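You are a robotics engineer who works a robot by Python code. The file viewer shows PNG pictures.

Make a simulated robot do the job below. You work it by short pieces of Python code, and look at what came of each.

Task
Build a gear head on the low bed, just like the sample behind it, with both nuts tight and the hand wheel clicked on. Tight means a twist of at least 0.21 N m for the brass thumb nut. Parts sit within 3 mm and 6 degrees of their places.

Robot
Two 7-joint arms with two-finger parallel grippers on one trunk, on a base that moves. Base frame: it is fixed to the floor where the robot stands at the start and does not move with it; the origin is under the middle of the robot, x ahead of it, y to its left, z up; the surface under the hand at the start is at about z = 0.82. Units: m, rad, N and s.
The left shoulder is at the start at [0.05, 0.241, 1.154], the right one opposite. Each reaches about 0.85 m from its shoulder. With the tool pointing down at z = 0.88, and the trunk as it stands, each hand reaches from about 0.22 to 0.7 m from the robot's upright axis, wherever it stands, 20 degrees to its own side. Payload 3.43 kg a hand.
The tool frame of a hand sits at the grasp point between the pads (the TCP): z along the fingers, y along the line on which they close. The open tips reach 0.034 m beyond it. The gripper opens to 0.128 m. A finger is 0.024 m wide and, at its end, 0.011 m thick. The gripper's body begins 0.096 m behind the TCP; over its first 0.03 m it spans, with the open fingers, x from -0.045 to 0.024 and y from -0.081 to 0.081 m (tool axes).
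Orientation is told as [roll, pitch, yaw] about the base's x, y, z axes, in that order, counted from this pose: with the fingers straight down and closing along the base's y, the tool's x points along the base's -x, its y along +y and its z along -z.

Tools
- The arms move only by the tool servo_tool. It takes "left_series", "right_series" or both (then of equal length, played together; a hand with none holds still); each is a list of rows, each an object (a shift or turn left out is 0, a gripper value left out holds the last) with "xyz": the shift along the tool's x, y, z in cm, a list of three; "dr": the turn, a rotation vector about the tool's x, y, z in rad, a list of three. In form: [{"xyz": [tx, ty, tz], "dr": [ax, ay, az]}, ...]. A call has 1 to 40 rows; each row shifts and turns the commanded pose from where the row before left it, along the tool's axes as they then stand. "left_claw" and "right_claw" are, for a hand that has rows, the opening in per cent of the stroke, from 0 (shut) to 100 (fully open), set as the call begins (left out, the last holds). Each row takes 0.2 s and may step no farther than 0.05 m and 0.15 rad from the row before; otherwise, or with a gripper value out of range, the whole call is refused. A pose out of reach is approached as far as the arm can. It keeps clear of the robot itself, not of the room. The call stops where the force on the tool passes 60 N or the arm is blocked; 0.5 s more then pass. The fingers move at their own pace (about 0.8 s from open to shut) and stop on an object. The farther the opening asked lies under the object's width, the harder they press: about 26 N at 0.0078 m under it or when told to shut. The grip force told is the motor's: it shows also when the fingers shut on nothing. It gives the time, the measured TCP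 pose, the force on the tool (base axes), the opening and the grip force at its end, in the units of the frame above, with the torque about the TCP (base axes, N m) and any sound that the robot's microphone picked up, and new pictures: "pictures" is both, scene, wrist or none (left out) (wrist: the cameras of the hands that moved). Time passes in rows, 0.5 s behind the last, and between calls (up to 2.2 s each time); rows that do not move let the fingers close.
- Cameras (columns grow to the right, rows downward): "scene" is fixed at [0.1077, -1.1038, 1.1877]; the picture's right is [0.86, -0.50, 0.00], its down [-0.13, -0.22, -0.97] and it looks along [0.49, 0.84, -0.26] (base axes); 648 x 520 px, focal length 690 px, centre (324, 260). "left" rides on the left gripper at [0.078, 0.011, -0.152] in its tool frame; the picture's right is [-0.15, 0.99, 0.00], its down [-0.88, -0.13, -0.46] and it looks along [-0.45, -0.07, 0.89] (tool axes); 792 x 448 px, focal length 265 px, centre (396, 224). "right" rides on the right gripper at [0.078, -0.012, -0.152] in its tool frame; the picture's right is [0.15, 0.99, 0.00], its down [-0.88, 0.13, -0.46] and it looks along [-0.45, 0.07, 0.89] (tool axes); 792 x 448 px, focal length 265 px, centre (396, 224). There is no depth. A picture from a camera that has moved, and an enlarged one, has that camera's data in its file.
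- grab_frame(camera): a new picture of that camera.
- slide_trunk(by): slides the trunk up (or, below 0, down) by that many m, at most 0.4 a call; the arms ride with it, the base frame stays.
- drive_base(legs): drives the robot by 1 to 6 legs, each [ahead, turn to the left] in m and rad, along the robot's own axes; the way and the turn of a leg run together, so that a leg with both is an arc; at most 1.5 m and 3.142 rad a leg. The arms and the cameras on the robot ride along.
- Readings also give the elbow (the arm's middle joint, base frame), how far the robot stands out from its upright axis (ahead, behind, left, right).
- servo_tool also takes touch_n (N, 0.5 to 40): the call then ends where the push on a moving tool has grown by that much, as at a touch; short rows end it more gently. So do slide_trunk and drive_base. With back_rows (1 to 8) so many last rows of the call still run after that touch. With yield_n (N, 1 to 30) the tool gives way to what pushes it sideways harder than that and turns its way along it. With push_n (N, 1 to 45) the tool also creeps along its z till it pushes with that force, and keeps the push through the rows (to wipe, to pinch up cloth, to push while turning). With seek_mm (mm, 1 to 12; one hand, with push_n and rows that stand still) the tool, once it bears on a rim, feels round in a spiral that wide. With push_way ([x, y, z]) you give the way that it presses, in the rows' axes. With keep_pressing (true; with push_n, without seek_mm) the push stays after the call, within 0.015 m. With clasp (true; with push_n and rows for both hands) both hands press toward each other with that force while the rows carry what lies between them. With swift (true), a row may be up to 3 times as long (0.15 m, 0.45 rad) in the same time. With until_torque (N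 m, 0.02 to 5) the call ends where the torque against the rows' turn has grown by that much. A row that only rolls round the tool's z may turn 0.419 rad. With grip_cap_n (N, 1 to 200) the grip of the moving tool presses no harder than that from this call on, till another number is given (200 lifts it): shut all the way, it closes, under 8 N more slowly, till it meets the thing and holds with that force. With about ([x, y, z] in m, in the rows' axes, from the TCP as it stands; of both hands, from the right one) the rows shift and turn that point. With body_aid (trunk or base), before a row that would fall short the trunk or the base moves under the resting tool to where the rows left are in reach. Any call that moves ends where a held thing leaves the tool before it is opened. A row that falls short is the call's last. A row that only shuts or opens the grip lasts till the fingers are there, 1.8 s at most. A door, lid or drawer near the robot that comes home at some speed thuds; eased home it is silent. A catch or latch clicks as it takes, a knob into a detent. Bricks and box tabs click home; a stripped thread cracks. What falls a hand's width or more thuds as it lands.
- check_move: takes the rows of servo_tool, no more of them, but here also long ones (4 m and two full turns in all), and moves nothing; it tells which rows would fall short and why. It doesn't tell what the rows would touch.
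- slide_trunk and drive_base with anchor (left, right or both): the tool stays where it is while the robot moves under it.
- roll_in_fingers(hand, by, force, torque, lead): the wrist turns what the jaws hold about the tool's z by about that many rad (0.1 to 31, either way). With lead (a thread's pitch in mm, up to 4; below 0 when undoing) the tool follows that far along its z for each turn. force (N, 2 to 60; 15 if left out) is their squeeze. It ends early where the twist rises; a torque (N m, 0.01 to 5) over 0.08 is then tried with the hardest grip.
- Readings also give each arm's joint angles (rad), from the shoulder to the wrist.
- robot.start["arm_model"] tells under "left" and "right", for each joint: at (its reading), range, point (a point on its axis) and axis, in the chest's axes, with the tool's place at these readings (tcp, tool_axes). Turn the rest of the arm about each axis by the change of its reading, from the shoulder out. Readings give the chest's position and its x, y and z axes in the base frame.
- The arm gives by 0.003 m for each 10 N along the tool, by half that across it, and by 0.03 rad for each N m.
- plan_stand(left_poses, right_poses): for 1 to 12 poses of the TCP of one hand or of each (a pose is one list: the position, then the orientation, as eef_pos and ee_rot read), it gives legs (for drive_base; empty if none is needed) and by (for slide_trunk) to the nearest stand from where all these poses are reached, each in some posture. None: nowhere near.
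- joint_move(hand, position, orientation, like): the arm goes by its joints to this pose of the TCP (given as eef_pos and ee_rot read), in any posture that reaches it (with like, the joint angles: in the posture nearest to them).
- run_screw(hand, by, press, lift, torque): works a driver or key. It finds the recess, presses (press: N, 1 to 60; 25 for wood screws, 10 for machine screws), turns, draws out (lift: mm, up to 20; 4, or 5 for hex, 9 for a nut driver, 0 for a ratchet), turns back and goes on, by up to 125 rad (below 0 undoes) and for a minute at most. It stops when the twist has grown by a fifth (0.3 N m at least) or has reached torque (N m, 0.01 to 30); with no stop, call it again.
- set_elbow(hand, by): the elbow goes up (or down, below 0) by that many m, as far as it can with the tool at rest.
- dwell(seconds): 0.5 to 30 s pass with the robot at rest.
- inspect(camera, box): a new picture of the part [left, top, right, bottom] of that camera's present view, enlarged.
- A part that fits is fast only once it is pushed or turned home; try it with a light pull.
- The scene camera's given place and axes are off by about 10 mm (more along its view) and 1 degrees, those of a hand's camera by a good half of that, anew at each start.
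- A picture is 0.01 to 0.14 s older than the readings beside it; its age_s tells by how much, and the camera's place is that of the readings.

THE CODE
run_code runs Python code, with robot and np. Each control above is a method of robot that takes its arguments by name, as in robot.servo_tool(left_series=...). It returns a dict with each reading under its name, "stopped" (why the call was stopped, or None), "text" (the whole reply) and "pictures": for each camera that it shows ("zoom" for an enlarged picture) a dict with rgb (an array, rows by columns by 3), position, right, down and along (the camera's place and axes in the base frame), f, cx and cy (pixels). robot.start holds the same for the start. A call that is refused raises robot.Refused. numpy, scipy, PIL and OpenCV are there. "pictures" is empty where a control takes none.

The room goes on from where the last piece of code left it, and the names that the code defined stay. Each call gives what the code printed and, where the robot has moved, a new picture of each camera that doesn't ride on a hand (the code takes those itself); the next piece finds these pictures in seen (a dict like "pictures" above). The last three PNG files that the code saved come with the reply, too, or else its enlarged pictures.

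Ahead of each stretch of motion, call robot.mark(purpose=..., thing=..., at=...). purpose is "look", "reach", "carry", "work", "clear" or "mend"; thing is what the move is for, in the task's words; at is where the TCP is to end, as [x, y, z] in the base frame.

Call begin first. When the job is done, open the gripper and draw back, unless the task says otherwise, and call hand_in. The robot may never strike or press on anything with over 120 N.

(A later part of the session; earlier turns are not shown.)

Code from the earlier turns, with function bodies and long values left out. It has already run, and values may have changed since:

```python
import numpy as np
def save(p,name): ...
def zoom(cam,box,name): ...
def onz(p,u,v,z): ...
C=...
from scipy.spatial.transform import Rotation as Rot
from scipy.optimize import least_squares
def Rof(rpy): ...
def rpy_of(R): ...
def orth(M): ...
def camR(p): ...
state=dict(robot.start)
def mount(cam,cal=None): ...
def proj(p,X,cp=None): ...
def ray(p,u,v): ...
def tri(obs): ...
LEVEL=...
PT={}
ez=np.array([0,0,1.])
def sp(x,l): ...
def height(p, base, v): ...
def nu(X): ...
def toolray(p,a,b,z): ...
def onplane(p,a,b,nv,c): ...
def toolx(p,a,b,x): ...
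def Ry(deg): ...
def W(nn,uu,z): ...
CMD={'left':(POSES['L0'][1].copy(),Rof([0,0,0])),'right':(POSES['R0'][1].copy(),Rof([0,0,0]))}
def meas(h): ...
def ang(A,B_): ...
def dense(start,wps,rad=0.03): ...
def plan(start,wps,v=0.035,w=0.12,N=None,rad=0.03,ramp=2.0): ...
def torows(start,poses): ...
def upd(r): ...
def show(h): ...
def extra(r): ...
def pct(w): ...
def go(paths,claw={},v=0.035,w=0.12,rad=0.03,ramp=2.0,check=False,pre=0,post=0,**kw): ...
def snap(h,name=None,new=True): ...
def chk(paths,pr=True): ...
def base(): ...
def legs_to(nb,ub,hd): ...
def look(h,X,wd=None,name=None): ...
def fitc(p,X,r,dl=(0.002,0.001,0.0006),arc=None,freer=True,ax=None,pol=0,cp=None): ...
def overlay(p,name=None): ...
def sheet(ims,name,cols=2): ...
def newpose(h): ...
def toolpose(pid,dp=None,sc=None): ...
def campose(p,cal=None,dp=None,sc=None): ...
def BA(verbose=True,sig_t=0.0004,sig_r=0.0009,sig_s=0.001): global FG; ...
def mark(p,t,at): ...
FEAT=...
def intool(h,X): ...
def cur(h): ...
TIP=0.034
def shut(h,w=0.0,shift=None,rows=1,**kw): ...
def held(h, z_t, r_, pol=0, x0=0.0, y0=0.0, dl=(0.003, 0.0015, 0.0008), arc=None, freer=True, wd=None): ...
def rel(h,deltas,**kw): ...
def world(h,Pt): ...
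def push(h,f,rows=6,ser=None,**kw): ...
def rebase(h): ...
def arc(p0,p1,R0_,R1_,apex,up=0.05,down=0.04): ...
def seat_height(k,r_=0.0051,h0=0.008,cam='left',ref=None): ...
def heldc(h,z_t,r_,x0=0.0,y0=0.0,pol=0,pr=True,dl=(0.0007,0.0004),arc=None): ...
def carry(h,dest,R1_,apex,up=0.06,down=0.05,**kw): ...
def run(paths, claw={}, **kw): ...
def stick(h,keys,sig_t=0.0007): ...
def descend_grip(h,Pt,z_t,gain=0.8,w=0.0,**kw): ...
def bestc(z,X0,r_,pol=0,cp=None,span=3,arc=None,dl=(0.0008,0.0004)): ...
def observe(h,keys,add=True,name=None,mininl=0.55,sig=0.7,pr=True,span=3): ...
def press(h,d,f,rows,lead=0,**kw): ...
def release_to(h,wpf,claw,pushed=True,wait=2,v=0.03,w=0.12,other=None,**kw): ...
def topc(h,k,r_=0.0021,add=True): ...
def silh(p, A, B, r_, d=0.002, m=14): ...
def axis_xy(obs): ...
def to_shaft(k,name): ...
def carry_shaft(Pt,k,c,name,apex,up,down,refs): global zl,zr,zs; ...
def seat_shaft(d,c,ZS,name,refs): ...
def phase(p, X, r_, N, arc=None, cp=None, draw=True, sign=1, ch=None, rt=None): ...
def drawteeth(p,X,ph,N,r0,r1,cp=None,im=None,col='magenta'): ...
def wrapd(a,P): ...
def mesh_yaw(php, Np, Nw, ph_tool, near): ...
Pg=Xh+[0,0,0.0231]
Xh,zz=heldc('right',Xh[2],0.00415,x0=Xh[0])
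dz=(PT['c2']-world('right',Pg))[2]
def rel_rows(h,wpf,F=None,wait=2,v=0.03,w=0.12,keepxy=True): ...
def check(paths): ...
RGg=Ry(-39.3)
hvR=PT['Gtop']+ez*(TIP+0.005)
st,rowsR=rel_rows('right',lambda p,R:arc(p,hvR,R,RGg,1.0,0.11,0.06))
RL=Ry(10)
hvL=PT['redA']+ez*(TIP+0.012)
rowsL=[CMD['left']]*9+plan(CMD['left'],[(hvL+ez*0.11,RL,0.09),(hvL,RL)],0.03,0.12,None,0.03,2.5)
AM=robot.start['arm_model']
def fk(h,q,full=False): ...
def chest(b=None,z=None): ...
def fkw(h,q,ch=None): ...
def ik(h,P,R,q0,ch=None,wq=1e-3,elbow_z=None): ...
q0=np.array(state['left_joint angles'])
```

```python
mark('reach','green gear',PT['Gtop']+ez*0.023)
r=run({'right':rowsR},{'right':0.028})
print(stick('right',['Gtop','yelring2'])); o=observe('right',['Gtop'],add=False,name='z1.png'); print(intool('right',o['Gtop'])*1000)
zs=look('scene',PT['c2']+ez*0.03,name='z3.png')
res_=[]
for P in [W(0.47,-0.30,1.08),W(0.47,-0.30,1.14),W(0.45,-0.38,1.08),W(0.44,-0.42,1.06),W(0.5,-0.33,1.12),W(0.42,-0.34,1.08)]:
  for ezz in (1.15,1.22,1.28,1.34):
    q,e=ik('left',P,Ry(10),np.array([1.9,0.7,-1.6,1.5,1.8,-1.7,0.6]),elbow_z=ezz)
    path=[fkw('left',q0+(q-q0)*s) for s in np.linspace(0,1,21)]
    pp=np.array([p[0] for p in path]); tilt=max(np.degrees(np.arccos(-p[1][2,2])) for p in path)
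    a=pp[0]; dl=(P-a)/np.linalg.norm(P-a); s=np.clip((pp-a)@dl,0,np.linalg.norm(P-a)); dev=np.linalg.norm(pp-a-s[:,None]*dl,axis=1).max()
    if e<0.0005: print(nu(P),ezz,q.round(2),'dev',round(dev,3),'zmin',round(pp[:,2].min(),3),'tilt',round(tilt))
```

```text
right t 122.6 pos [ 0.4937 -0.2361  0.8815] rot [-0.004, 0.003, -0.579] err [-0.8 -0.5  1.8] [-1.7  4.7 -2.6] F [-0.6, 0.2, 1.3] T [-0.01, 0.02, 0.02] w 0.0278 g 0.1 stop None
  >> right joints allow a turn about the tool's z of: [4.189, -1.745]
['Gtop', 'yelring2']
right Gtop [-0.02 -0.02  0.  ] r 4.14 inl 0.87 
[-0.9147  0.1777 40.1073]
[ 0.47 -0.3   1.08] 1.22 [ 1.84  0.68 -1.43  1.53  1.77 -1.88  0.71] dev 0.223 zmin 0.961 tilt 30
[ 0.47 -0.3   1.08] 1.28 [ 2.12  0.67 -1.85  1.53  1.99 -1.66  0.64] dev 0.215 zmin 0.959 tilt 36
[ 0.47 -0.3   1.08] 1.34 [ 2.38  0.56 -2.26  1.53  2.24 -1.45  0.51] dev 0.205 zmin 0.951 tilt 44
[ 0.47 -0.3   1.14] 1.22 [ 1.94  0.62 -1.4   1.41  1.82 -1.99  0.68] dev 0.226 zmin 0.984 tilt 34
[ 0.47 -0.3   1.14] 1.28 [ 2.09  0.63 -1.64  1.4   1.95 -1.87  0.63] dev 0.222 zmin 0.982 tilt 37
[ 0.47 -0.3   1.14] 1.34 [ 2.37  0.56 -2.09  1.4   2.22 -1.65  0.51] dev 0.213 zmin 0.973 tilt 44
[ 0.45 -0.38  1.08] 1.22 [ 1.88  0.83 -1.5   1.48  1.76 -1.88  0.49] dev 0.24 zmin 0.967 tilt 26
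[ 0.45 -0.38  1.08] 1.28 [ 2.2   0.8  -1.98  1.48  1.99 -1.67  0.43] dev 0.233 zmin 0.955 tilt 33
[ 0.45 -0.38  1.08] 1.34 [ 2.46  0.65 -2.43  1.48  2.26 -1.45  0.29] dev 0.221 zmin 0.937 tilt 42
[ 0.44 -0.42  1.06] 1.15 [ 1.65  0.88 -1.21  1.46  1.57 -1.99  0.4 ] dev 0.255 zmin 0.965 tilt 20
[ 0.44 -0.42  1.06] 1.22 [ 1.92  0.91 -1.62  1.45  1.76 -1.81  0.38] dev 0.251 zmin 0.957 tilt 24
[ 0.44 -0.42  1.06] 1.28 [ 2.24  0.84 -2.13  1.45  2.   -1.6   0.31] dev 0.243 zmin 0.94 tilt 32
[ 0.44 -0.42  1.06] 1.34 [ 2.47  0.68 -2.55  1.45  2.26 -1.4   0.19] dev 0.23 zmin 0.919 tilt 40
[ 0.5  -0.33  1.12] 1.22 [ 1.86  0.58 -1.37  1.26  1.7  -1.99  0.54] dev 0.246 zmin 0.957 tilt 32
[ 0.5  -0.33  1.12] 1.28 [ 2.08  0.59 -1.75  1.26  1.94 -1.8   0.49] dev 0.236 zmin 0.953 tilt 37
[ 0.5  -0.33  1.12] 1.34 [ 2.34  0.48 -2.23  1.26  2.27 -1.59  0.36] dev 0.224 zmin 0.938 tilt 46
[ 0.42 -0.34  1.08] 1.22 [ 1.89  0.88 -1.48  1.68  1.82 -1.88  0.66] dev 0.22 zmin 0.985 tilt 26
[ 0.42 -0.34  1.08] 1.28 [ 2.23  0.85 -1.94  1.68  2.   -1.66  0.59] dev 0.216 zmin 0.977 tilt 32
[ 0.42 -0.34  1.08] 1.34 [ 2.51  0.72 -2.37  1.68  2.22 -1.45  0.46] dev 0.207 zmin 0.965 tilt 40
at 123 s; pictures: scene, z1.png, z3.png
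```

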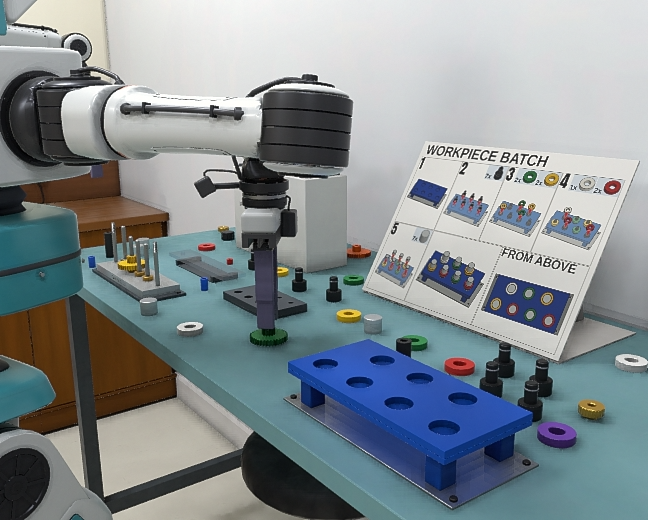

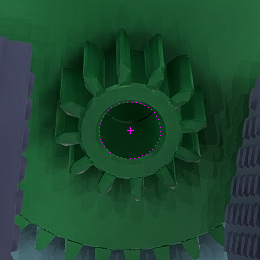

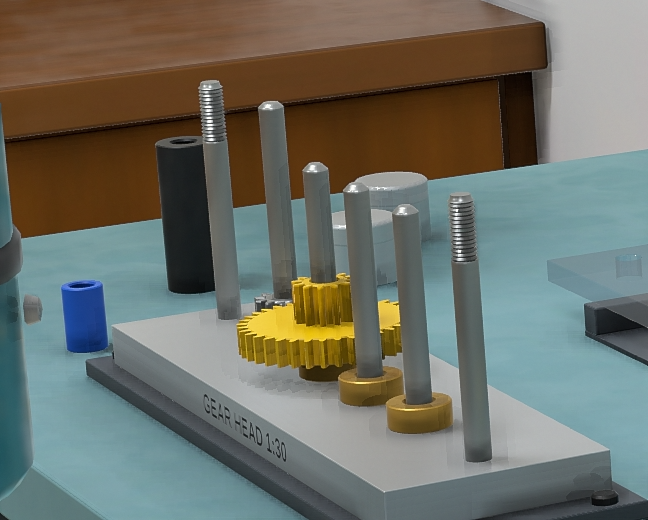

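```python
P=W(0.47,-0.30,1.08)
mark('reach','red spacer under the green gear',PT['redA']+ez*0.026)
try:
    r=robot.joint_move(hand='left',position=[float(x) for x in P],orientation=[float(x) for x in rpy_of(Ry(10))],like=[2.12,0.67,-1.85,1.53,1.99,-1.66,0.64])
    upd(r); CMD['left']=(P,Ry(10)); show('left'); extra(r); print(state['left_joint angles'],state['left_elbow'],state['chest position'])
    L1=snap('left','z1.png')
except robot.Refused as e: print('refused',e)
```

```text
left t 128.6 pos [0.4341 0.3492 1.079 ] rot [0.003, -0.002, 0.285] err [-0.3 -0.4 -1. ] [ 3.4 -1.1  1. ] F [0.5, -0.4, -0.1] T [-0.01, 0.01, 0.0] w 0.1281 g 0.0 stop None
[2.073, 0.688, -1.777, 1.539, 1.95, -1.702, 0.654] [0.1495, 0.438, 1.2686] [0.0979, -0.0624, 1.151]
at 129 s; pictures: scene, z1.png
```

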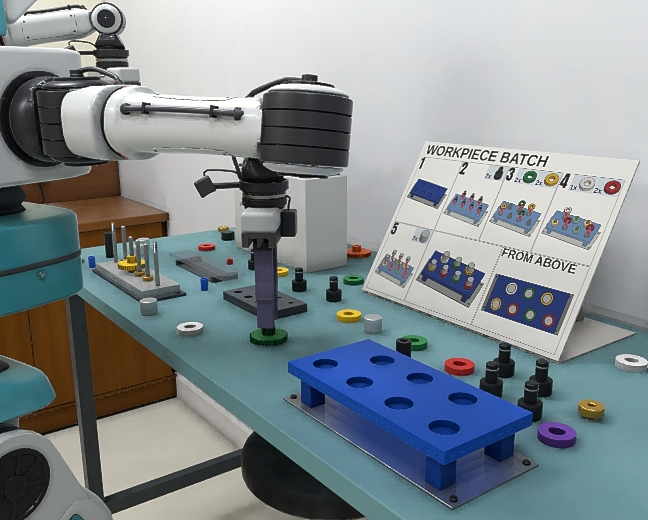

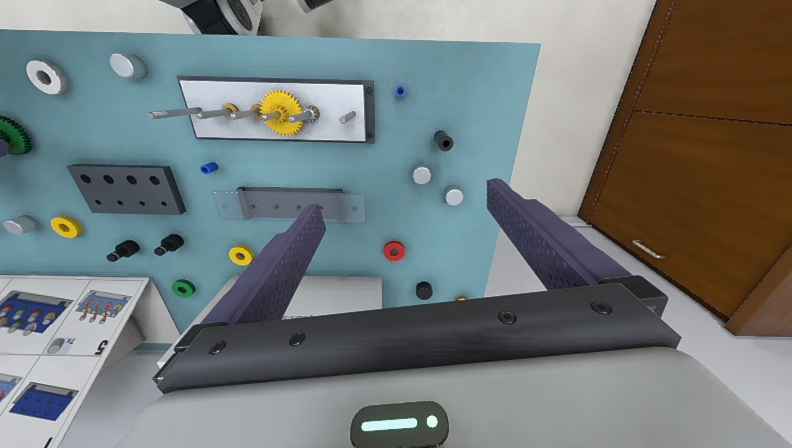

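```python
o=observe('left',['blueA','blueB','pilL','redring','yelring','sLt','sRt'],name='z2.png',span=4); BA(False,sig_t=0.0007)
rebase('left'); RL=Ry(10); hvL=PT['redA']+ez*(TIP+0.010)
rowsL=plan(CMD['left'],[(hvL+ez*0.11,RL,0.09),(hvL,RL)],0.03,0.12,None,0.03,2.5)
RL2=Ry(47)
chk({'left':[(hvL+ez*0.11,RL),(hvL-ez*0.02,RL),(hvL+ez*0.11,RL),(PT['t3']+ez*0.08,RL2),(PT['t3']-ez*0.02,RL2)]})
if check({'left':rowsL}):
    r=run({'left':rowsL},{'left':0.026}); print(state['left_joint angles'])
    L1=snap('left','z1.png'); observe('left',['redA','blueB','redring','yelring'],name='z2.png',span=4); BA(sig_t=0.0007)
    print(intool('left',PT['redA'])*1000); zl=look('left',PT['redA'],name='z3.png')
```

```text
left blueA [-0.01  0.01  0.  ] r 4.1 inl 0.99 
left blueB [-0.61  0.47  0.  ] r 4.25 inl 1.0 
left pilL [ 0.04 -0.01  0.  ] r 4.34 inl 1.0 
left redring [-0.12  0.02  0.  ] r 8.49 inl 1.0 
left yelring [-0.54  0.15  0.  ] r 8.49 inl 1.0 
left sLt [-0.01  0.05  0.  ] r 2.97 inl 1.0 
left sRt [-0.38  0.21  0.  ] r 2.96 inl 1.0 
every row is in reach
14 rows: every row is in reach
left t 131.9 pos [0.6151 0.2121 0.8732] rot [-0.004, 0.001, 0.285] err [0.1 0.1 0.8] [-4.1 -0.2  1. ] F [-0.6, 0.3, 0.6] T [0.01, 0.02, 0.0] w 0.0259 g 0.1 stop None
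  >> left joints allow a turn about the tool's z of: [3.491, -2.443]
[1.599, -0.061, -1.845, 0.728, 1.799, -1.408, 0.583]
left redA [0.23 0.44 0.  ] r 4.3 inl 0.97 
left redring [0.4  1.22 0.  ] r 8.58 inl 1.0 
left yelring [ 0.46 -0.17  0.  ] r 8.59 inl 1.0 
left [ 2.7 -3.2 -2.9  2.4 -8.6  1.2] sd [0.5 0.2 1.1 1.2 0.8 0.8]
right [ 5.3 -5.7 -5.4 15.  -1.6 -3.6] sd [0.5 0.3 1.1 1.  0.8 0.7]
scene [-16.8 -14.8   5.2   4.6 -12.4   6.4] sd [1.6 1.3 1.6 1.1 1.1 1.2]
fg [0.0116 0.0002 0.0341] cost 149.0 stands {0: array([ 0.4, -0.1, -0.2])}
bad [('blueA', 'R0', array([-2.6,  0.5])), ('yelring', 'R0', array([1.3, 3.1])), ('redA', 'R46', array([-3.6,  0. ])), ('pilL', 'R0', array([ 5.7, -1.4])), ('Ytop_', 'R19', array([0.3, 2.6]))]
dp {'R47': array([ 0.2,  0.7, -1. , -0. ,  0.3, -0.2]), 'L48': array([-0. ,  0.1,  0.3, -0.4, -0.2,  0.5]), 'L49': array([ 0. , -0.3, -0.7, -0.2,  0. ,  0.2])}
[ 0.1551  0.5131 43.7753]
at 132 s; pictures: scene, z1.png, z2.png, z3.png
```

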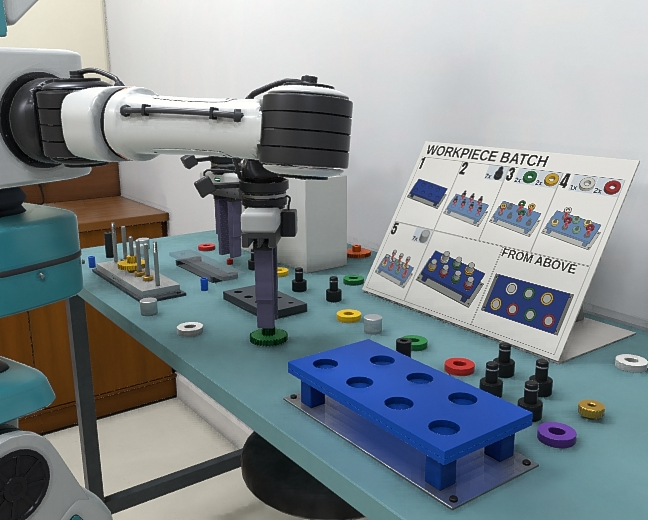

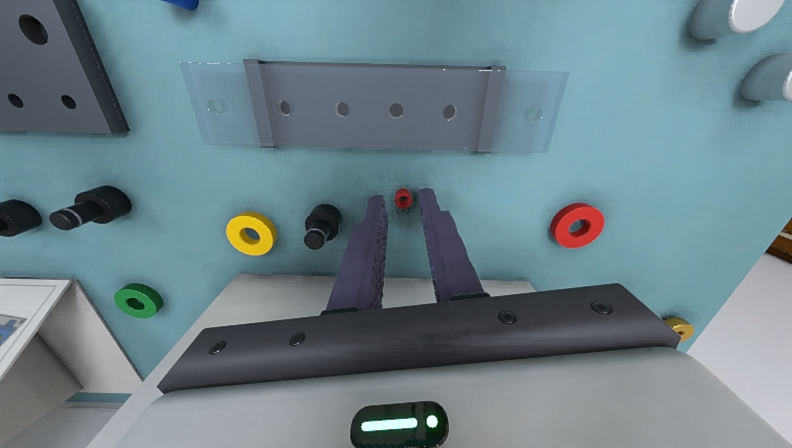

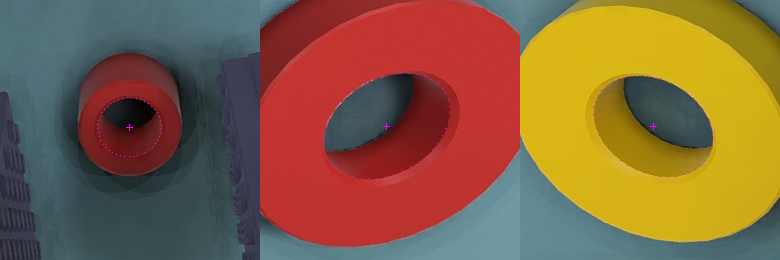

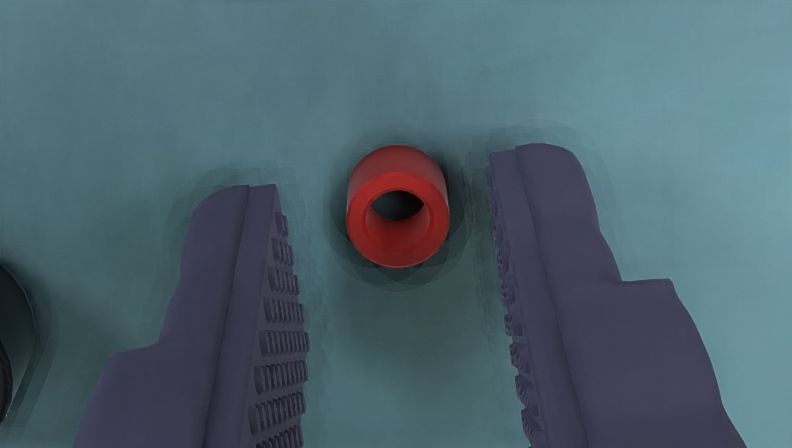

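```python
ims=[]
for i,(a,b) in enumerate([(534,114),(449,112),(396,111),(342,109),(284,108),(216,106)]):
    k='p%d'%i; PT[k]=onz(L1,a,b,0.837); z=look('left',PT[k]); c=proj(z,PT[k])
    bb=bestc(z,PT[k],0.0044,span=2); print(k,nu(bb[1]),round(bb[2]*1000,2),round(bb[3],2)); PT[k]=bb[1]
    ims.append(overlay(z).crop((int(c[0])-130,int(c[1])-130,int(c[0])+130,int(c[1])+130))); C[k+'_v']=[(z,*proj(z,bb[1]))]
sheet(ims,'z3.png',3)
Pt=intool('left',PT['redA']); C['redA_']=C.pop('redA'); PT['redA_']=PT['redA']
descend_grip('left',Pt,0.027)
stick('left',['redring','yelring']); zt=intool('left',PT['redA'])[2]; Xh,zz=heldc('left',zt+0.0008,0.00427)
if 0.011<state['left_gripper_width']<0.015:
    Ps=Xh+[0,0,0.0112]
    mark('carry','red spacer under the green gear',PT['h3']+ez*0.054)
    r=carry('left',PT['t3']+ez*0.006-RL2@Ps,RL2,0.995,0.09,0.035)
    print(stick('left',['sRt','blueB','sLt','blueA']))
    Xh,zz=heldc('left',Xh[2],0.00427,x0=Xh[0]); Xw=world('left',Xh); print('delta',(PT['t3']-Xw)*1000)
    overlay(zz,'z1.png'); zs=look('scene',PT['t3'],name='z2.png')
```

```text
p0 [ 0.5663 -0.2251  0.837 ] 4.5 0.9
p1 [ 0.5664 -0.1709  0.837 ] 4.44 0.89
p2 [ 0.5664 -0.1363  0.837 ] 4.4 0.99
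p3 [ 0.5664 -0.1018  0.837 ] 4.47 0.93
p4 [ 0.5665 -0.0643  0.837 ] 4.49 0.98
p5 [ 0.567  -0.0159  0.837 ] 4.64 0.97
left t 133.0 pos [0.614  0.2126 0.8562] rot [-0.004, 0.001, 0.285] err [-0.9  0.5  0.5] [-4.1 -0.2  1. ] F [-1.3, -0.4, 0.7] T [-0.01, 0.02, -0.03] w 0.0259 g 0.1 stop None
  >> left joints allow a turn about the tool's z of: [3.491, -2.443]
left t 133.8 pos [0.6139 0.2128 0.8562] rot [-0.004, 0.002, 0.289] err [-1.   0.7  0.5] [-4.4  0.8  5. ] F [0.4, 1.0, -0.7] T [0.01, -0.04, 0.04] w 0.0127 g 26.0 stop None
  >> left joints allow a turn about the tool's z of: [3.491, -2.443]
held [-0.46 -0.23 27.9 ] r 4.3 inl 0.93
left t 137.1 pos [0.408  0.1512 0.9537] rot [0.0, -0.001, 0.931] err [0.6 0.9 1.6] [ 0.8 -0.6  1.2] F [-0.1, -0.1, -0.6] T [0.01, 0.02, -0.02] w 0.0127 g 25.6 stop None
  >> left joints allow a turn about the tool's z of: [4.887, -1.745]
['sRt', 'blueB', 'sLt', 'blueA']
held [-0.42 -0.22 27.9 ] r 4.33 inl 0.92
delta [ -0.7144  -0.4135 -18.6196]
at 137 s; pictures: scene, z3.png, z1.png, z2.png
```

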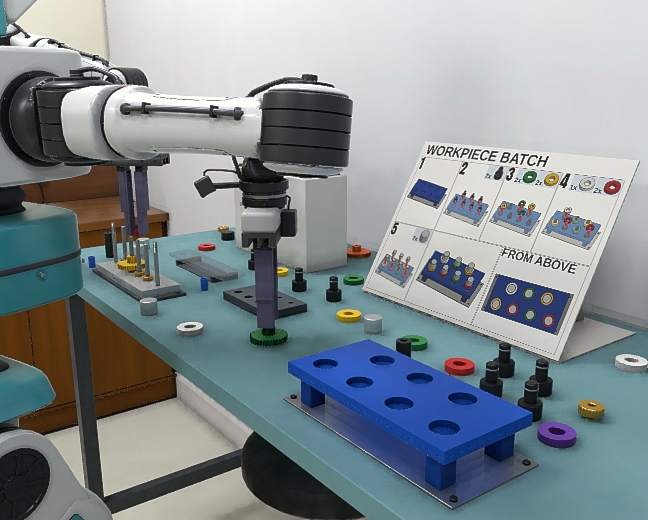

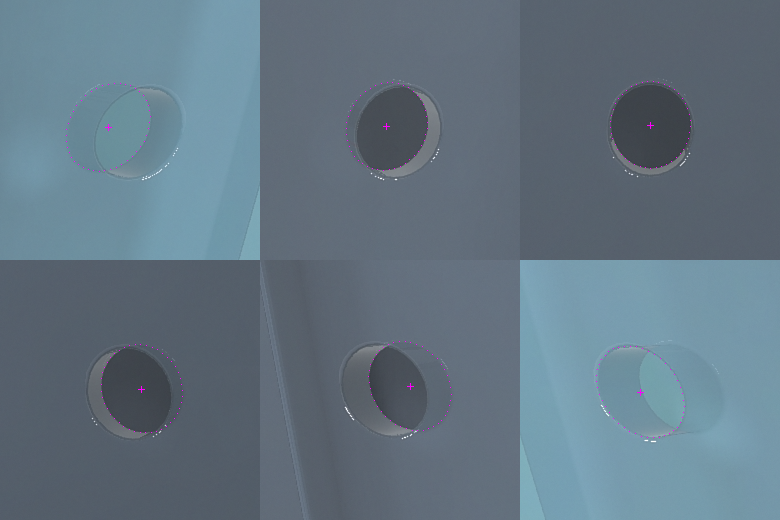

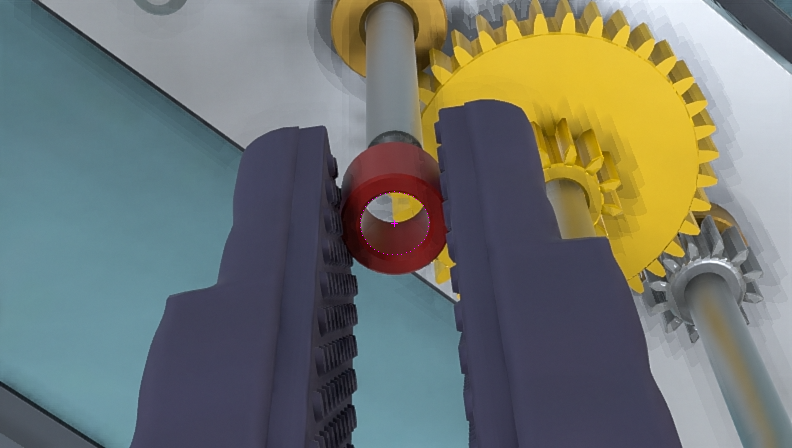

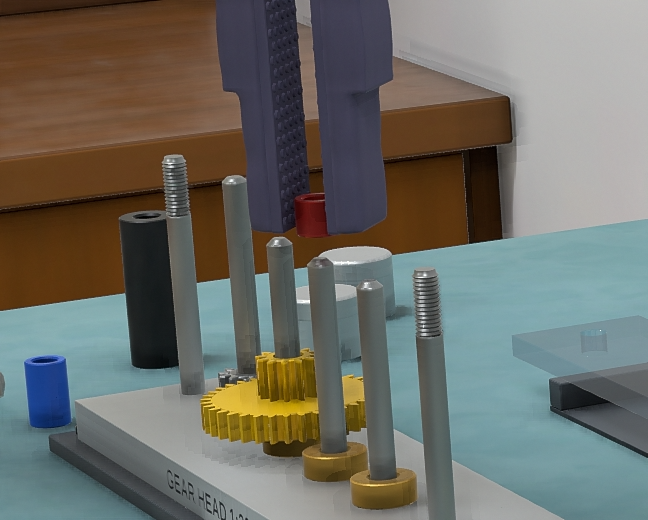

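```python
mark('work','red spacer under the green gear',PT['h3']+ez*0.054)
dz=PT['h3'][2]+0.0545-cur('left')[0][2]; print(dz)
r=rel('left',[[-0.0006,-0.0003,-0.003],[-0.0006,-0.0003,dz]],v=0.005,ramp=1,rad=0.002,touch_n=6)
snap('left'); zl=look('left',PT['c3']+ez*0.01,name='z1.png'); zs=look('scene',PT['c3']+ez*0.02,name='z2.png')
if not state['stopped']:
    hv=PT['blueB']+ez*(TIP+0.006)
    st,rows=rel_rows('left',lambda p,R:arc(p,hv,R,RL2,0.975,0.085,0.085))
    if check({'left':rows}):
        mark('reach','blue spacer under the orange gear',PT['blueB']+ez*0.022)
        r=run({'left':rows},{'left':0.022})
        print(stick('left',['blueB','sRt','yelring','redring'])); Pt=intool('left',PT['blueB']); print(Pt*1000)
        zl=look('left',PT['blueB'],name='z1.png'); zs=look('scene',PT['c3']+ez*0.02,name='z3.png')
```

```text
-0.06098682745255213
left t 140.2 pos [0.4064 0.1506 0.8924] rot [-0.002, -0.001, 0.931] err [-1.1  0.2 -0.1] [-0.4 -2.2  1.2] F [0.3, -0.6, 1.2] T [0.0, -0.01, -0.03] w 0.0127 g 26.2 stop None
  >> left joints allow a turn about the tool's z of: [4.887, -1.047]
15 rows: every row is in reach
left t 144.2 pos [0.5009 0.059  0.8814] rot [0.0, 0.001, 0.931] err [-1.2 -0.6  0.3] [-0.8  0.6  1.2] F [-0.3, -0.5, 0.3] T [-0.01, 0.02, -0.01] w 0.0219 g 0.1 stop None
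  >> left joints allow a turn about the tool's z of: [4.887, -1.222]
['blueB', 'sRt', 'yelring', 'redring']
[-0.9592  0.1427 40.2257]
at 144 s; pictures: scene, z2.png, z1.png, z3.png
```

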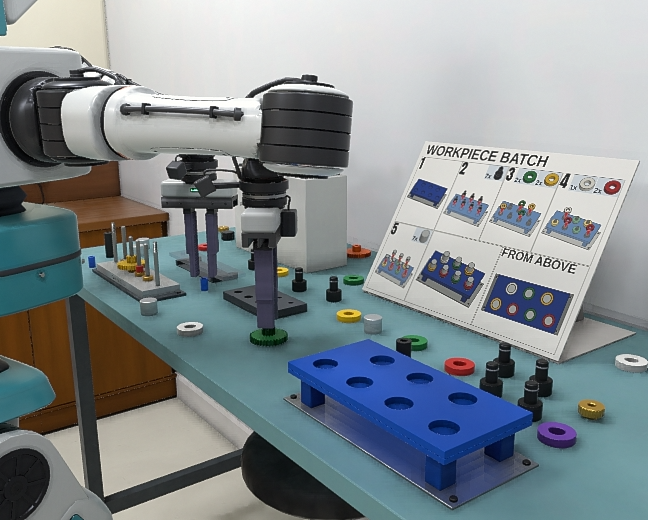

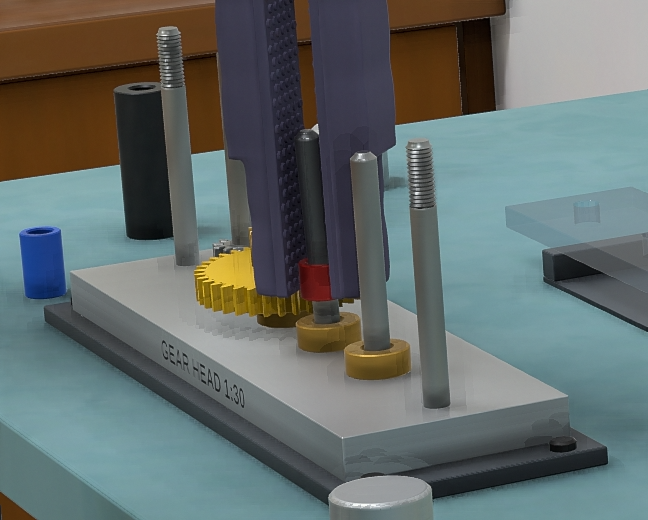

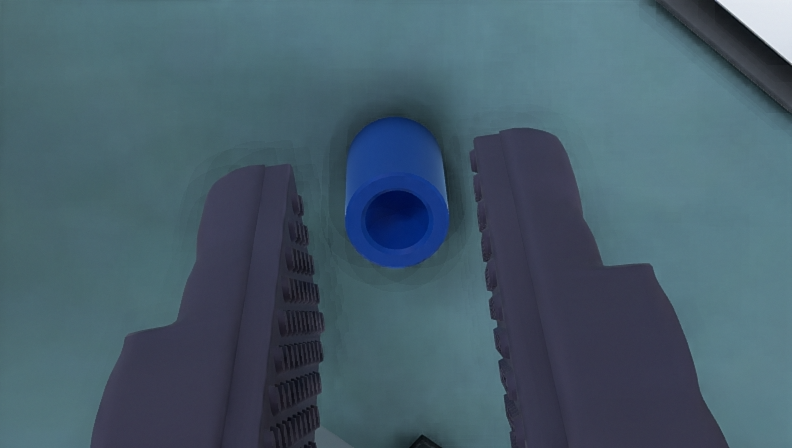

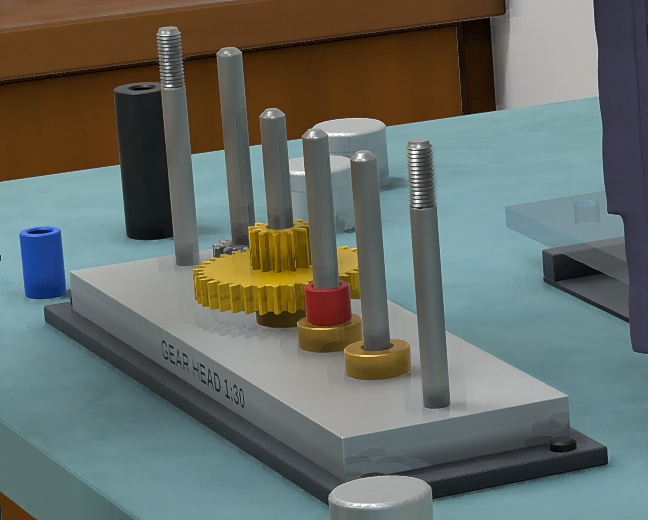

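```python
def retire(k): C[k+'_']=C.pop(k); PT[k+'_']=PT[k].copy()
retire('blueB')
for g in LEVEL:
    if 'blueB' in g: g.append('blueB_')
descend_grip('left',Pt,0.020)
stick('left',['sRt','yelring','redring']); zt=intool('left',PT['blueB'])[2]; Xh,zz=heldc('left',zt+0.0008,0.00427)
if 0.011<state['left_gripper_width']<0.015:
    Ps=Xh+[0,0,0.0227]
    mark('carry','blue spacer under the orange gear',PT['c4']+ez*Ps[2])
    r=carry('left',PT['t4']+ez*0.007-RL2@Ps,RL2,0.985,0.115,0.025)
    print(stick('left',['sRt','sLt','blueA','pilL']))
    Xh,zz=heldc('left',Xh[2],0.00427,x0=Xh[0]); Xw=world('left',Xh); print('delta',(PT['t4']-Xw)*1000)
    zs=look('scene',PT['t4']); o1=silh(zs,Xw-ez*0.021,Xw-ez*0.016,0.007); o2=silh(zs,PT['t4']-ez*0.02,PT['t4']-ez*0.004,0.004); o3=silh(zz,PT['t4']-ez*0.03,PT['t4']-ez*0.006,0.004)
    print('scene spacer',o1[2]*1000,'shaft',o2[2]*1000,o2[0],'left shaft',o3[2]*1000,o3[0])
    overlay(zz,'z1.png'); overlay(zs,'z2.png')
```

```text
left t 145.5 pos [0.503  0.059  0.8605] rot [0.0, 0.001, 0.931] err [ 1.  -0.5 -0.8] [-0.8  0.6  1.2] F [0.9, -0.6, -0.2] T [0.0, 0.02, -0.02] w 0.0219 g 0.0 stop None
  >> left joints allow a turn about the tool's z of: [4.887, -1.222]
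left t 146.3 pos [0.503  0.0589 0.8606] rot [0.0, 0.001, 0.931] err [ 1.  -0.6 -0.7] [-0.8  0.6  1.2] F [-0.1, -0.2, -0.5] T [0.02, 0.02, 0.03] w 0.0133 g 26.1 stop None
  >> left joints allow a turn about the tool's z of: [4.887, -1.222]
held [-0.46 -0.26 20.78] r 4.3 inl 1.0
left t 148.9 pos [0.4128 0.1136 0.9559] rot [0.0, 0.001, 0.931] err [ 1.1  2.  -1.5] [-0.8  0.6  1.2] F [0.4, 0.8, 0.5] T [0.01, 0.04, -0.01] w 0.0133 g 25.7 stop None
  >> left joints allow a turn about the tool's z of: [5.061, -1.571]
['sRt', 'sLt', 'blueA', 'pilL']
held [-0.45 -0.24 20.78] r 4.31 inl 0.87
delta [ -0.2684  -1.6682 -28.687 ]
scene spacer 0.0 shaft -0.02499999999999985 [-0.9676  0.2526  0.    ] left shaft -0.02499999999999985 [-0.7262  0.6875  0.    ]
at 149 s; pictures: scene, z1.png, z2.png
```

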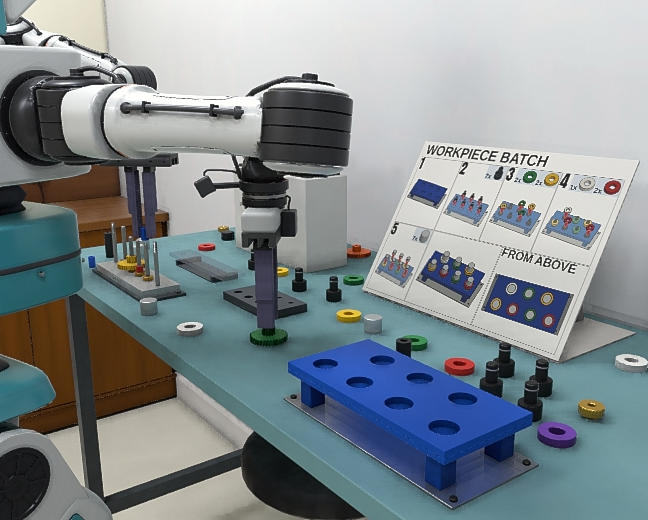

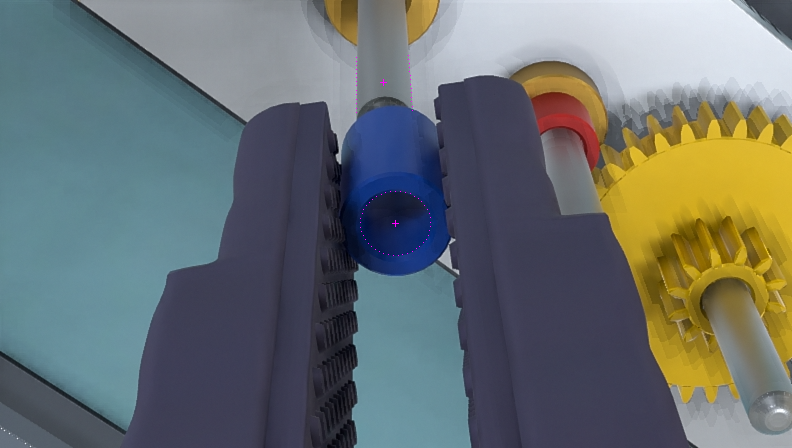

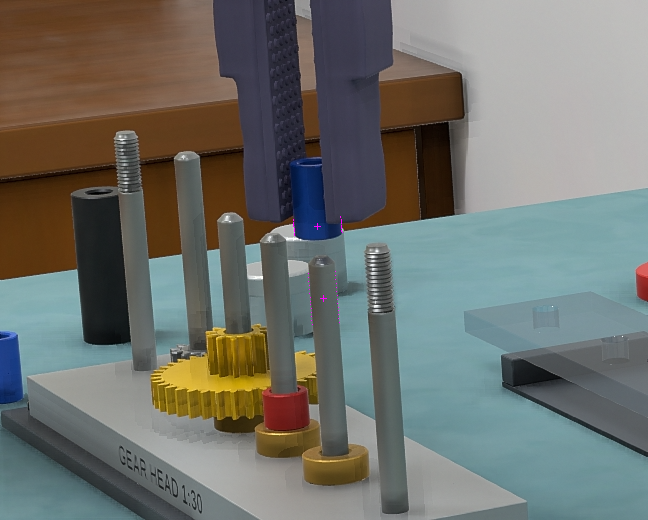

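```python
X=PT['h2']+ez*0.0308; zy=look('left',X); phy,q=phase(zy,X,0.009,12); print('yellow pinion',phy,q)
phyw,q=phase(zy,PT['h2']+ez*0.018,0.0275,36,ch=[1,1,-1.],arc=[(150,250)]); print('yellow wheel',phyw,q)
im=drawteeth(zy,X,phy,12,0.008,0.0105); drawteeth(zy,PT['h2']+ez*0.018,phyw,36,0.026,0.0285,im=im).save('z1.png')
mark('work','blue spacer under the orange gear',PT['c4']+ez*Ps[2])
dz=(PT['c4']-world('left',Ps))[2]; print(dz)
r=rel('left',[[-0.0002,-0.0013,-0.002],[-0.0002,-0.0013,dz-0.001]],v=0.005,ramp=1,rad=0.001,touch_n=6)
snap('left'); togo=(PT['c4']-world('left',Ps))*1000; print('to go',togo)
if abs(togo[2])<2.5:
    RP=Ry(0); hv=PT['pilL']+ez*(TIP+0.008)
    if state['stopped']: rebase('left')
    st,rows=rel_rows('left',lambda p,R:arc(p,hv,R,RP,0.99,0.095,0.06))
    if check({'left':rows}):
        mark('reach','left pillar',PT['pilL']+ez*0.012)
        r=run({'left':rows},{'left':0.028})
        print(stick('left',['pilL','blueA','sLt','redring'])); PtL=intool('left',PT['pilL']); print(PtL*1000)
        L1=snap('left','z2.png',new=False); zs=look('scene',PT['c3']+ez*0.02,name='z3.png')
```

```text
yellow pinion 2.6044239981365767 0.29553536106126616
yellow wheel -0.6813868178834555 0.6582297162658052
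-0.06680196226235202
left t 152.1 pos [0.4107 0.112  0.889 ] rot [-0.002, -0.001, 0.931] err [-1.1  0.   0.4] [-0.4 -2.2  1.2] F [0.8, -0.6, 2.3] T [-0.02, 0.0, 0.01] w 0.0133 g 25.9 stop None
  >> left joints allow a turn about the tool's z of: [5.061, -1.396]
to go [ 0.3909 -0.5661  0.609 ]
20 rows: every row is in reach
left t 156.9 pos [0.4087 0.4072 0.9155] rot [0.001, -0.002, 0.109] err [-1.4 -0.2 -0.5] [ 1.2 -1.9 -0.5] F [-0.1, -0.4, 0.5] T [0.0, -0.02, 0.01] w 0.0279 g 0.0 stop None
  >> left joints allow a turn about the tool's z of: [3.316, -2.618]
['pilL', 'blueA', 'sLt', 'redring']
[-0.958   0.1821 41.0646]
at 157 s; pictures: scene, z1.png, z2.png, z3.png
```

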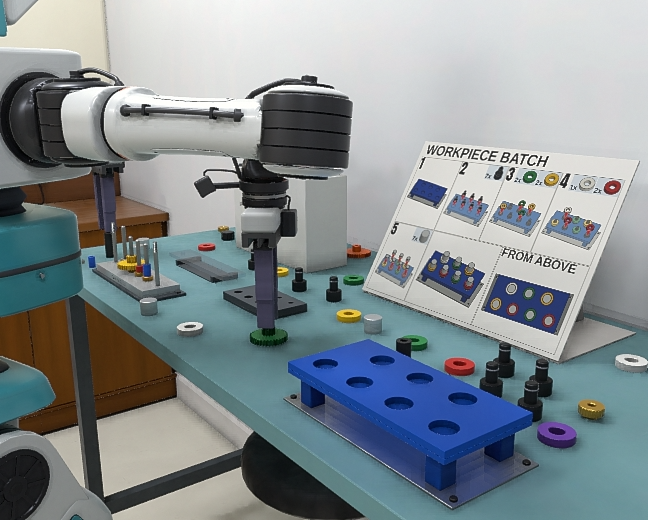

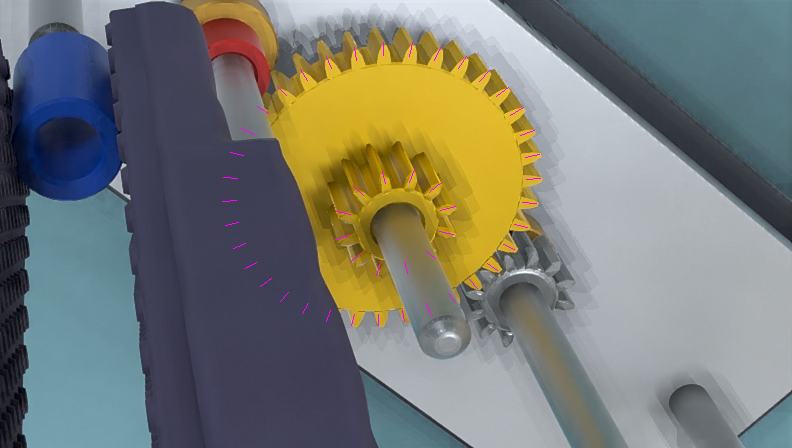

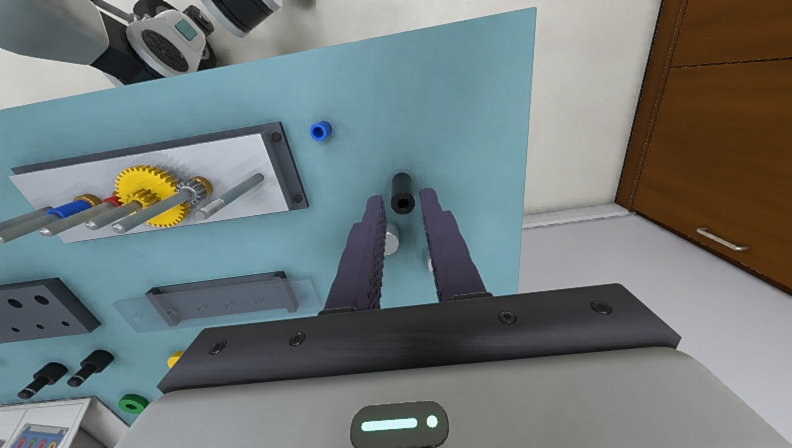

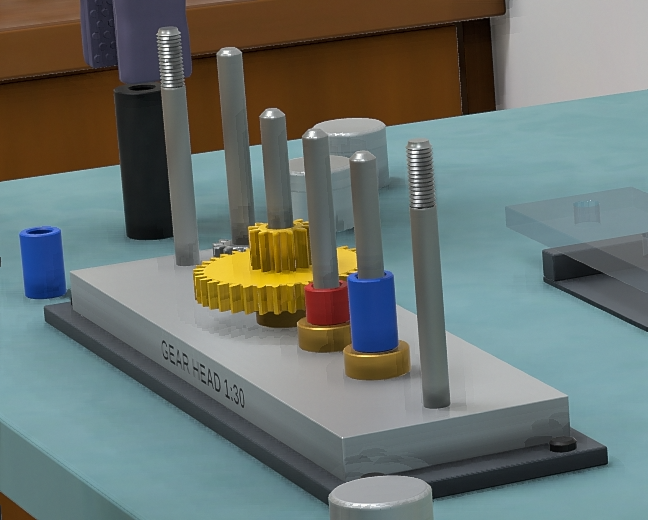

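```python
print(stick('right',['Gtop','yelring2'])); o=observe('right',['Gtop'],add=False); Pt=intool('right',o['Gtop']); print(Pt*1000)
retire('Gtop')
mark('reach','green gear',PT['Gtop']+ez*0.023)
descend_grip('right',Pt,0.0235)
stick('right',['yelring2'])
zt=intool('right',PT['Gtop'])[2]; Xh,zz=heldc('right',zt,0.00415)
zz=look('right',world('right',Xh+[0,0,0.013]))
phw,q=phase(zz,Xh+[0,0,0.0128],0.0275,36,cp=mount('right'),ch=[-1,1,-0.5],arc=[(-55,55)]); print('wheel in tool',phw,q)
im1=drawteeth(zz,Xh+[0,0,0.0128],phw,36,0.026,0.0285,cp=mount('right'))
snap('left'); observe('left',['pilL','blueA','sLt'],pr=False); BA(False,sig_t=0.0007)
X=PT['h2']+ez*0.0308; zy=look('left',X)
phyw,q=phase(zy,PT['h2']+ez*0.018,0.0275,36,ch=[1,1,-1.],arc=[(160,280)]); print('yellow wheel',phyw,q)
im=drawteeth(zy,X,phyw+5,12,0.008,0.0105); im=drawteeth(zy,PT['h2']+ez*0.018,phyw,36,0.026,0.0285,im=im)
sheet([im1,im],'z1.png')
```

```text
['Gtop', 'yelring2']
right Gtop [ 0.08 -0.1   0.  ] r 4.19 inl 0.91 
[-1.2537  0.2054 41.7167]
right t 158.2 pos [ 0.4961 -0.236   0.8643] rot [-0.003, 0.001, -0.579] err [ 2.  -0.5 -0.7] [-2.   2.5 -2.6] F [-0.4, -0.4, 2.8] T [0.01, -0.03, -0.01] w 0.0279 g 0.5 stop None
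  >> right joints allow a turn about the tool's z of: [4.189, -1.745]
right t 158.9 pos [ 0.4961 -0.2359  0.8643] rot [-0.001, -0.002, -0.578] err [ 2.  -0.4 -0.7] [-1.9 -1.1 -1.6] F [0.1, -0.7, 5.8] T [0.0, 0.01, -0.05] w 0.019 g 26.0 stop None
  >> right joints allow a turn about the tool's z of: [4.189, -1.745]
held [-0.08 -0.01 23.04] r 4.16 inl 0.91
wheel in tool -0.17753784709164439 0.5392953270092906
yellow wheel -0.5365216977139938 0.578764875671866
at 159 s; pictures: scene, z1.png
```

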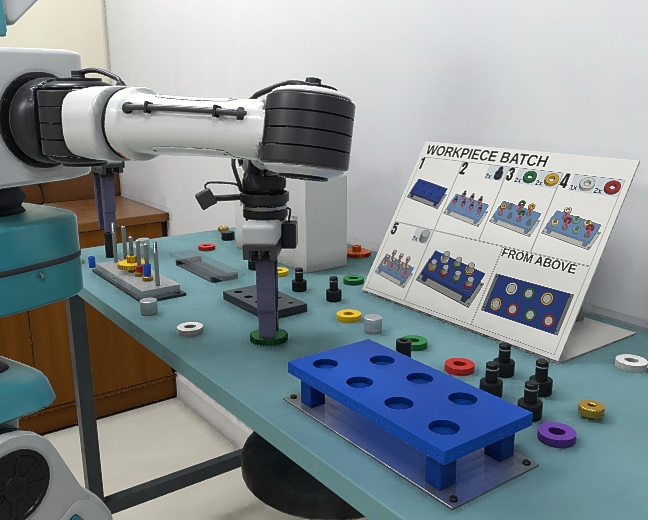

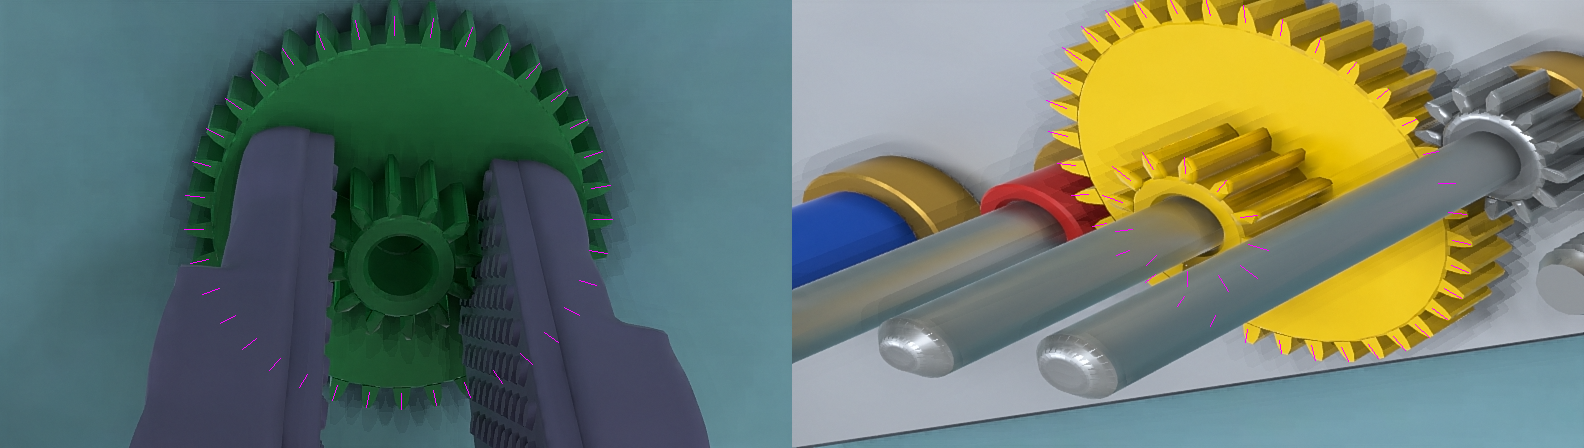

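```python
yw=mesh_yaw(phyw+5,12,36,phw,-47); print(yw); RG=Ry(yw)
Pg=Xh+[0,0,0.0231]
mark('carry','green gear',PT['c3']+ez*(0.012+Pg[2]))
rebase('right'); dest=PT['t3']+ez*0.012-RG@Pg
if check({'right':plan(CMD['right'],arc(CMD['right'][0],dest,CMD['right'][1],RG,1.02,0.11,0.04),0.03,0.12,None,0.03,2.5)}):
    r=carry('right',dest,RG,1.02,0.11,0.04)
    FEAT['t2']=(0.0021,0)
    print(stick('right',['blueA','sLt','redring','sRt']))
    Xh,zz=heldc('right',Xh[2],0.00415,x0=Xh[0]); Xw=world('right',Xh)
    print('delta',(PT['t3']-Xw)*1000)
    zs=look('scene',PT['t3']+ez*0.01)
    o1=silh(zs,Xw-ez*0.021,Xw-ez*0.015,0.0283); print('scene wheel',o1[2]*1000)
    o2=silh(zs,PT['t3']-ez*0.02,PT['t3']-ez*0.004,0.004); print('scene shaft',o2[2]*1000,o2[0])
    overlay(zz,'z1.png'); overlay(zs,'z3.png');
```

```text
-44.57392248365963
21 rows: every row is in reach
right t 163.5 pos [0.4077 0.1488 0.9619] rot [-0.001, 0.002, -0.666] err [-0.1 -1.8 -3.2] [0.5 2.2 2.5] F [0.1, 0.3, -0.4] T [-0.01, 0.01, 0.01] w 0.019 g 26.4 stop None
  >> right joints allow a turn about the tool's z of: [4.014, -2.443]
['blueA', 'sLt', 'redring', 'sRt']
held [ 0.15 -0.03 23.04] r 4.34 inl 0.88
delta [  0.3692   1.6744 -31.7567]
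scene wheel -0.3749999999999999
scene shaft 0.2000000000000001 [-0.9702  0.2421  0.    ]
at 164 s; pictures: scene, z1.png, z3.png
```

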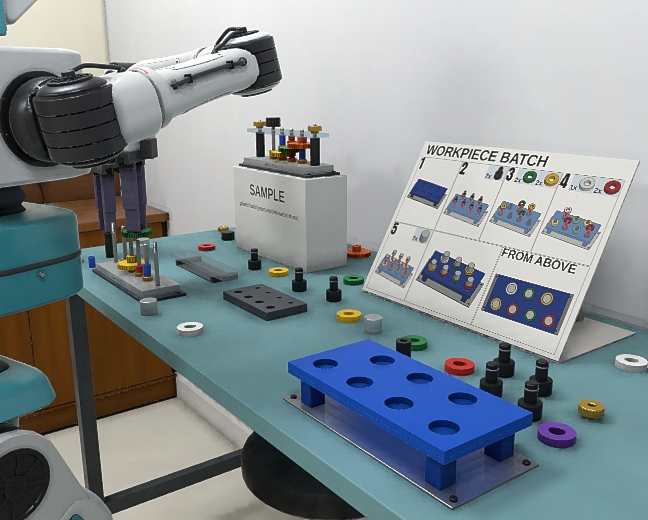

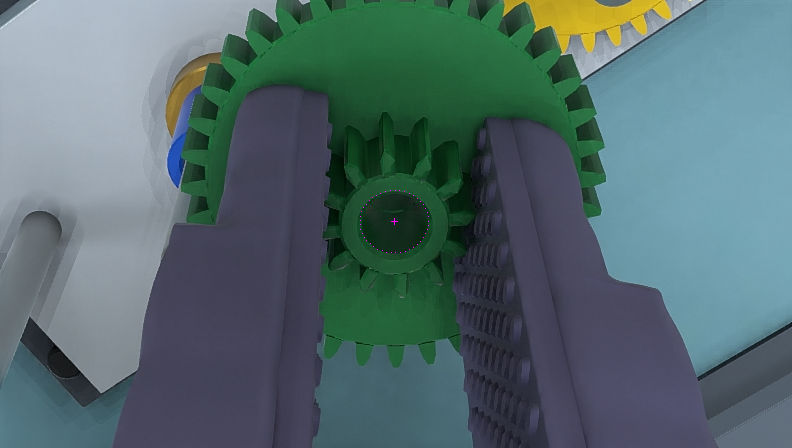

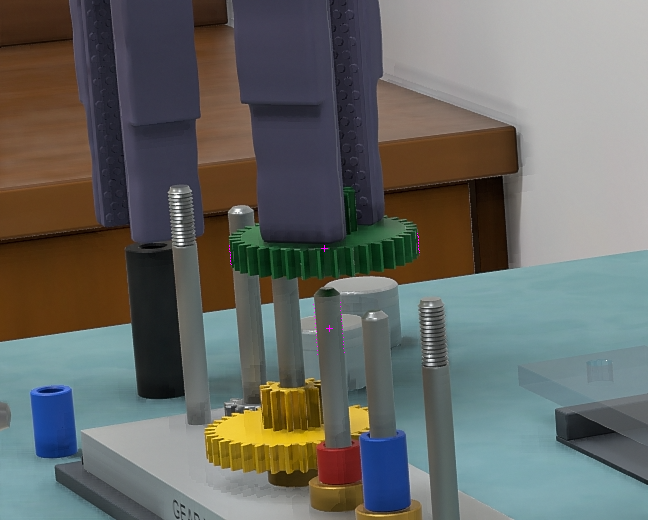

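```python
PT['r3']=PT['c3']+ez*0.012
mark('work','green gear',PT['r3']+ez*Pg[2])
dz=(PT['r3']-world('right',Pg))[2]; print(dz)
r=rel('right',[[0.0,0.0014,-0.003],[0.0,0.0014,dz-0.003]],v=0.005,ramp=1,rad=0.002,touch_n=8)
print(stick('right',['blueA','sLt','redring','sRt']))
print('left to go',(PT['r3']-world('right',Pg))*1000)
zr=look('right',(PT['c2']+PT['c3'])/2+ez*0.02,name='z1.png'); zs=look('scene',PT['c3']+ez*0.03,name='z3.png')
```

```text
-0.057384887073602675
right t 166.7 pos [0.4076 0.1516 0.9045] rot [-0.001, 0.002, -0.666] err [-0.1  1.5  3.1] [0.5 2.2 2.5] F [-0.7, -0.2, 3.3] T [-0.05, -0.04, 0.03] w 0.019 g 25.8 stop None
  >> right joints allow a turn about the tool's z of: [3.491, -2.443]
['blueA', 'sLt', 'redring', 'sRt']
left to go [-0.5509 -1.2449  1.9271]
at 167 s; pictures: scene, z1.png, z3.png
```

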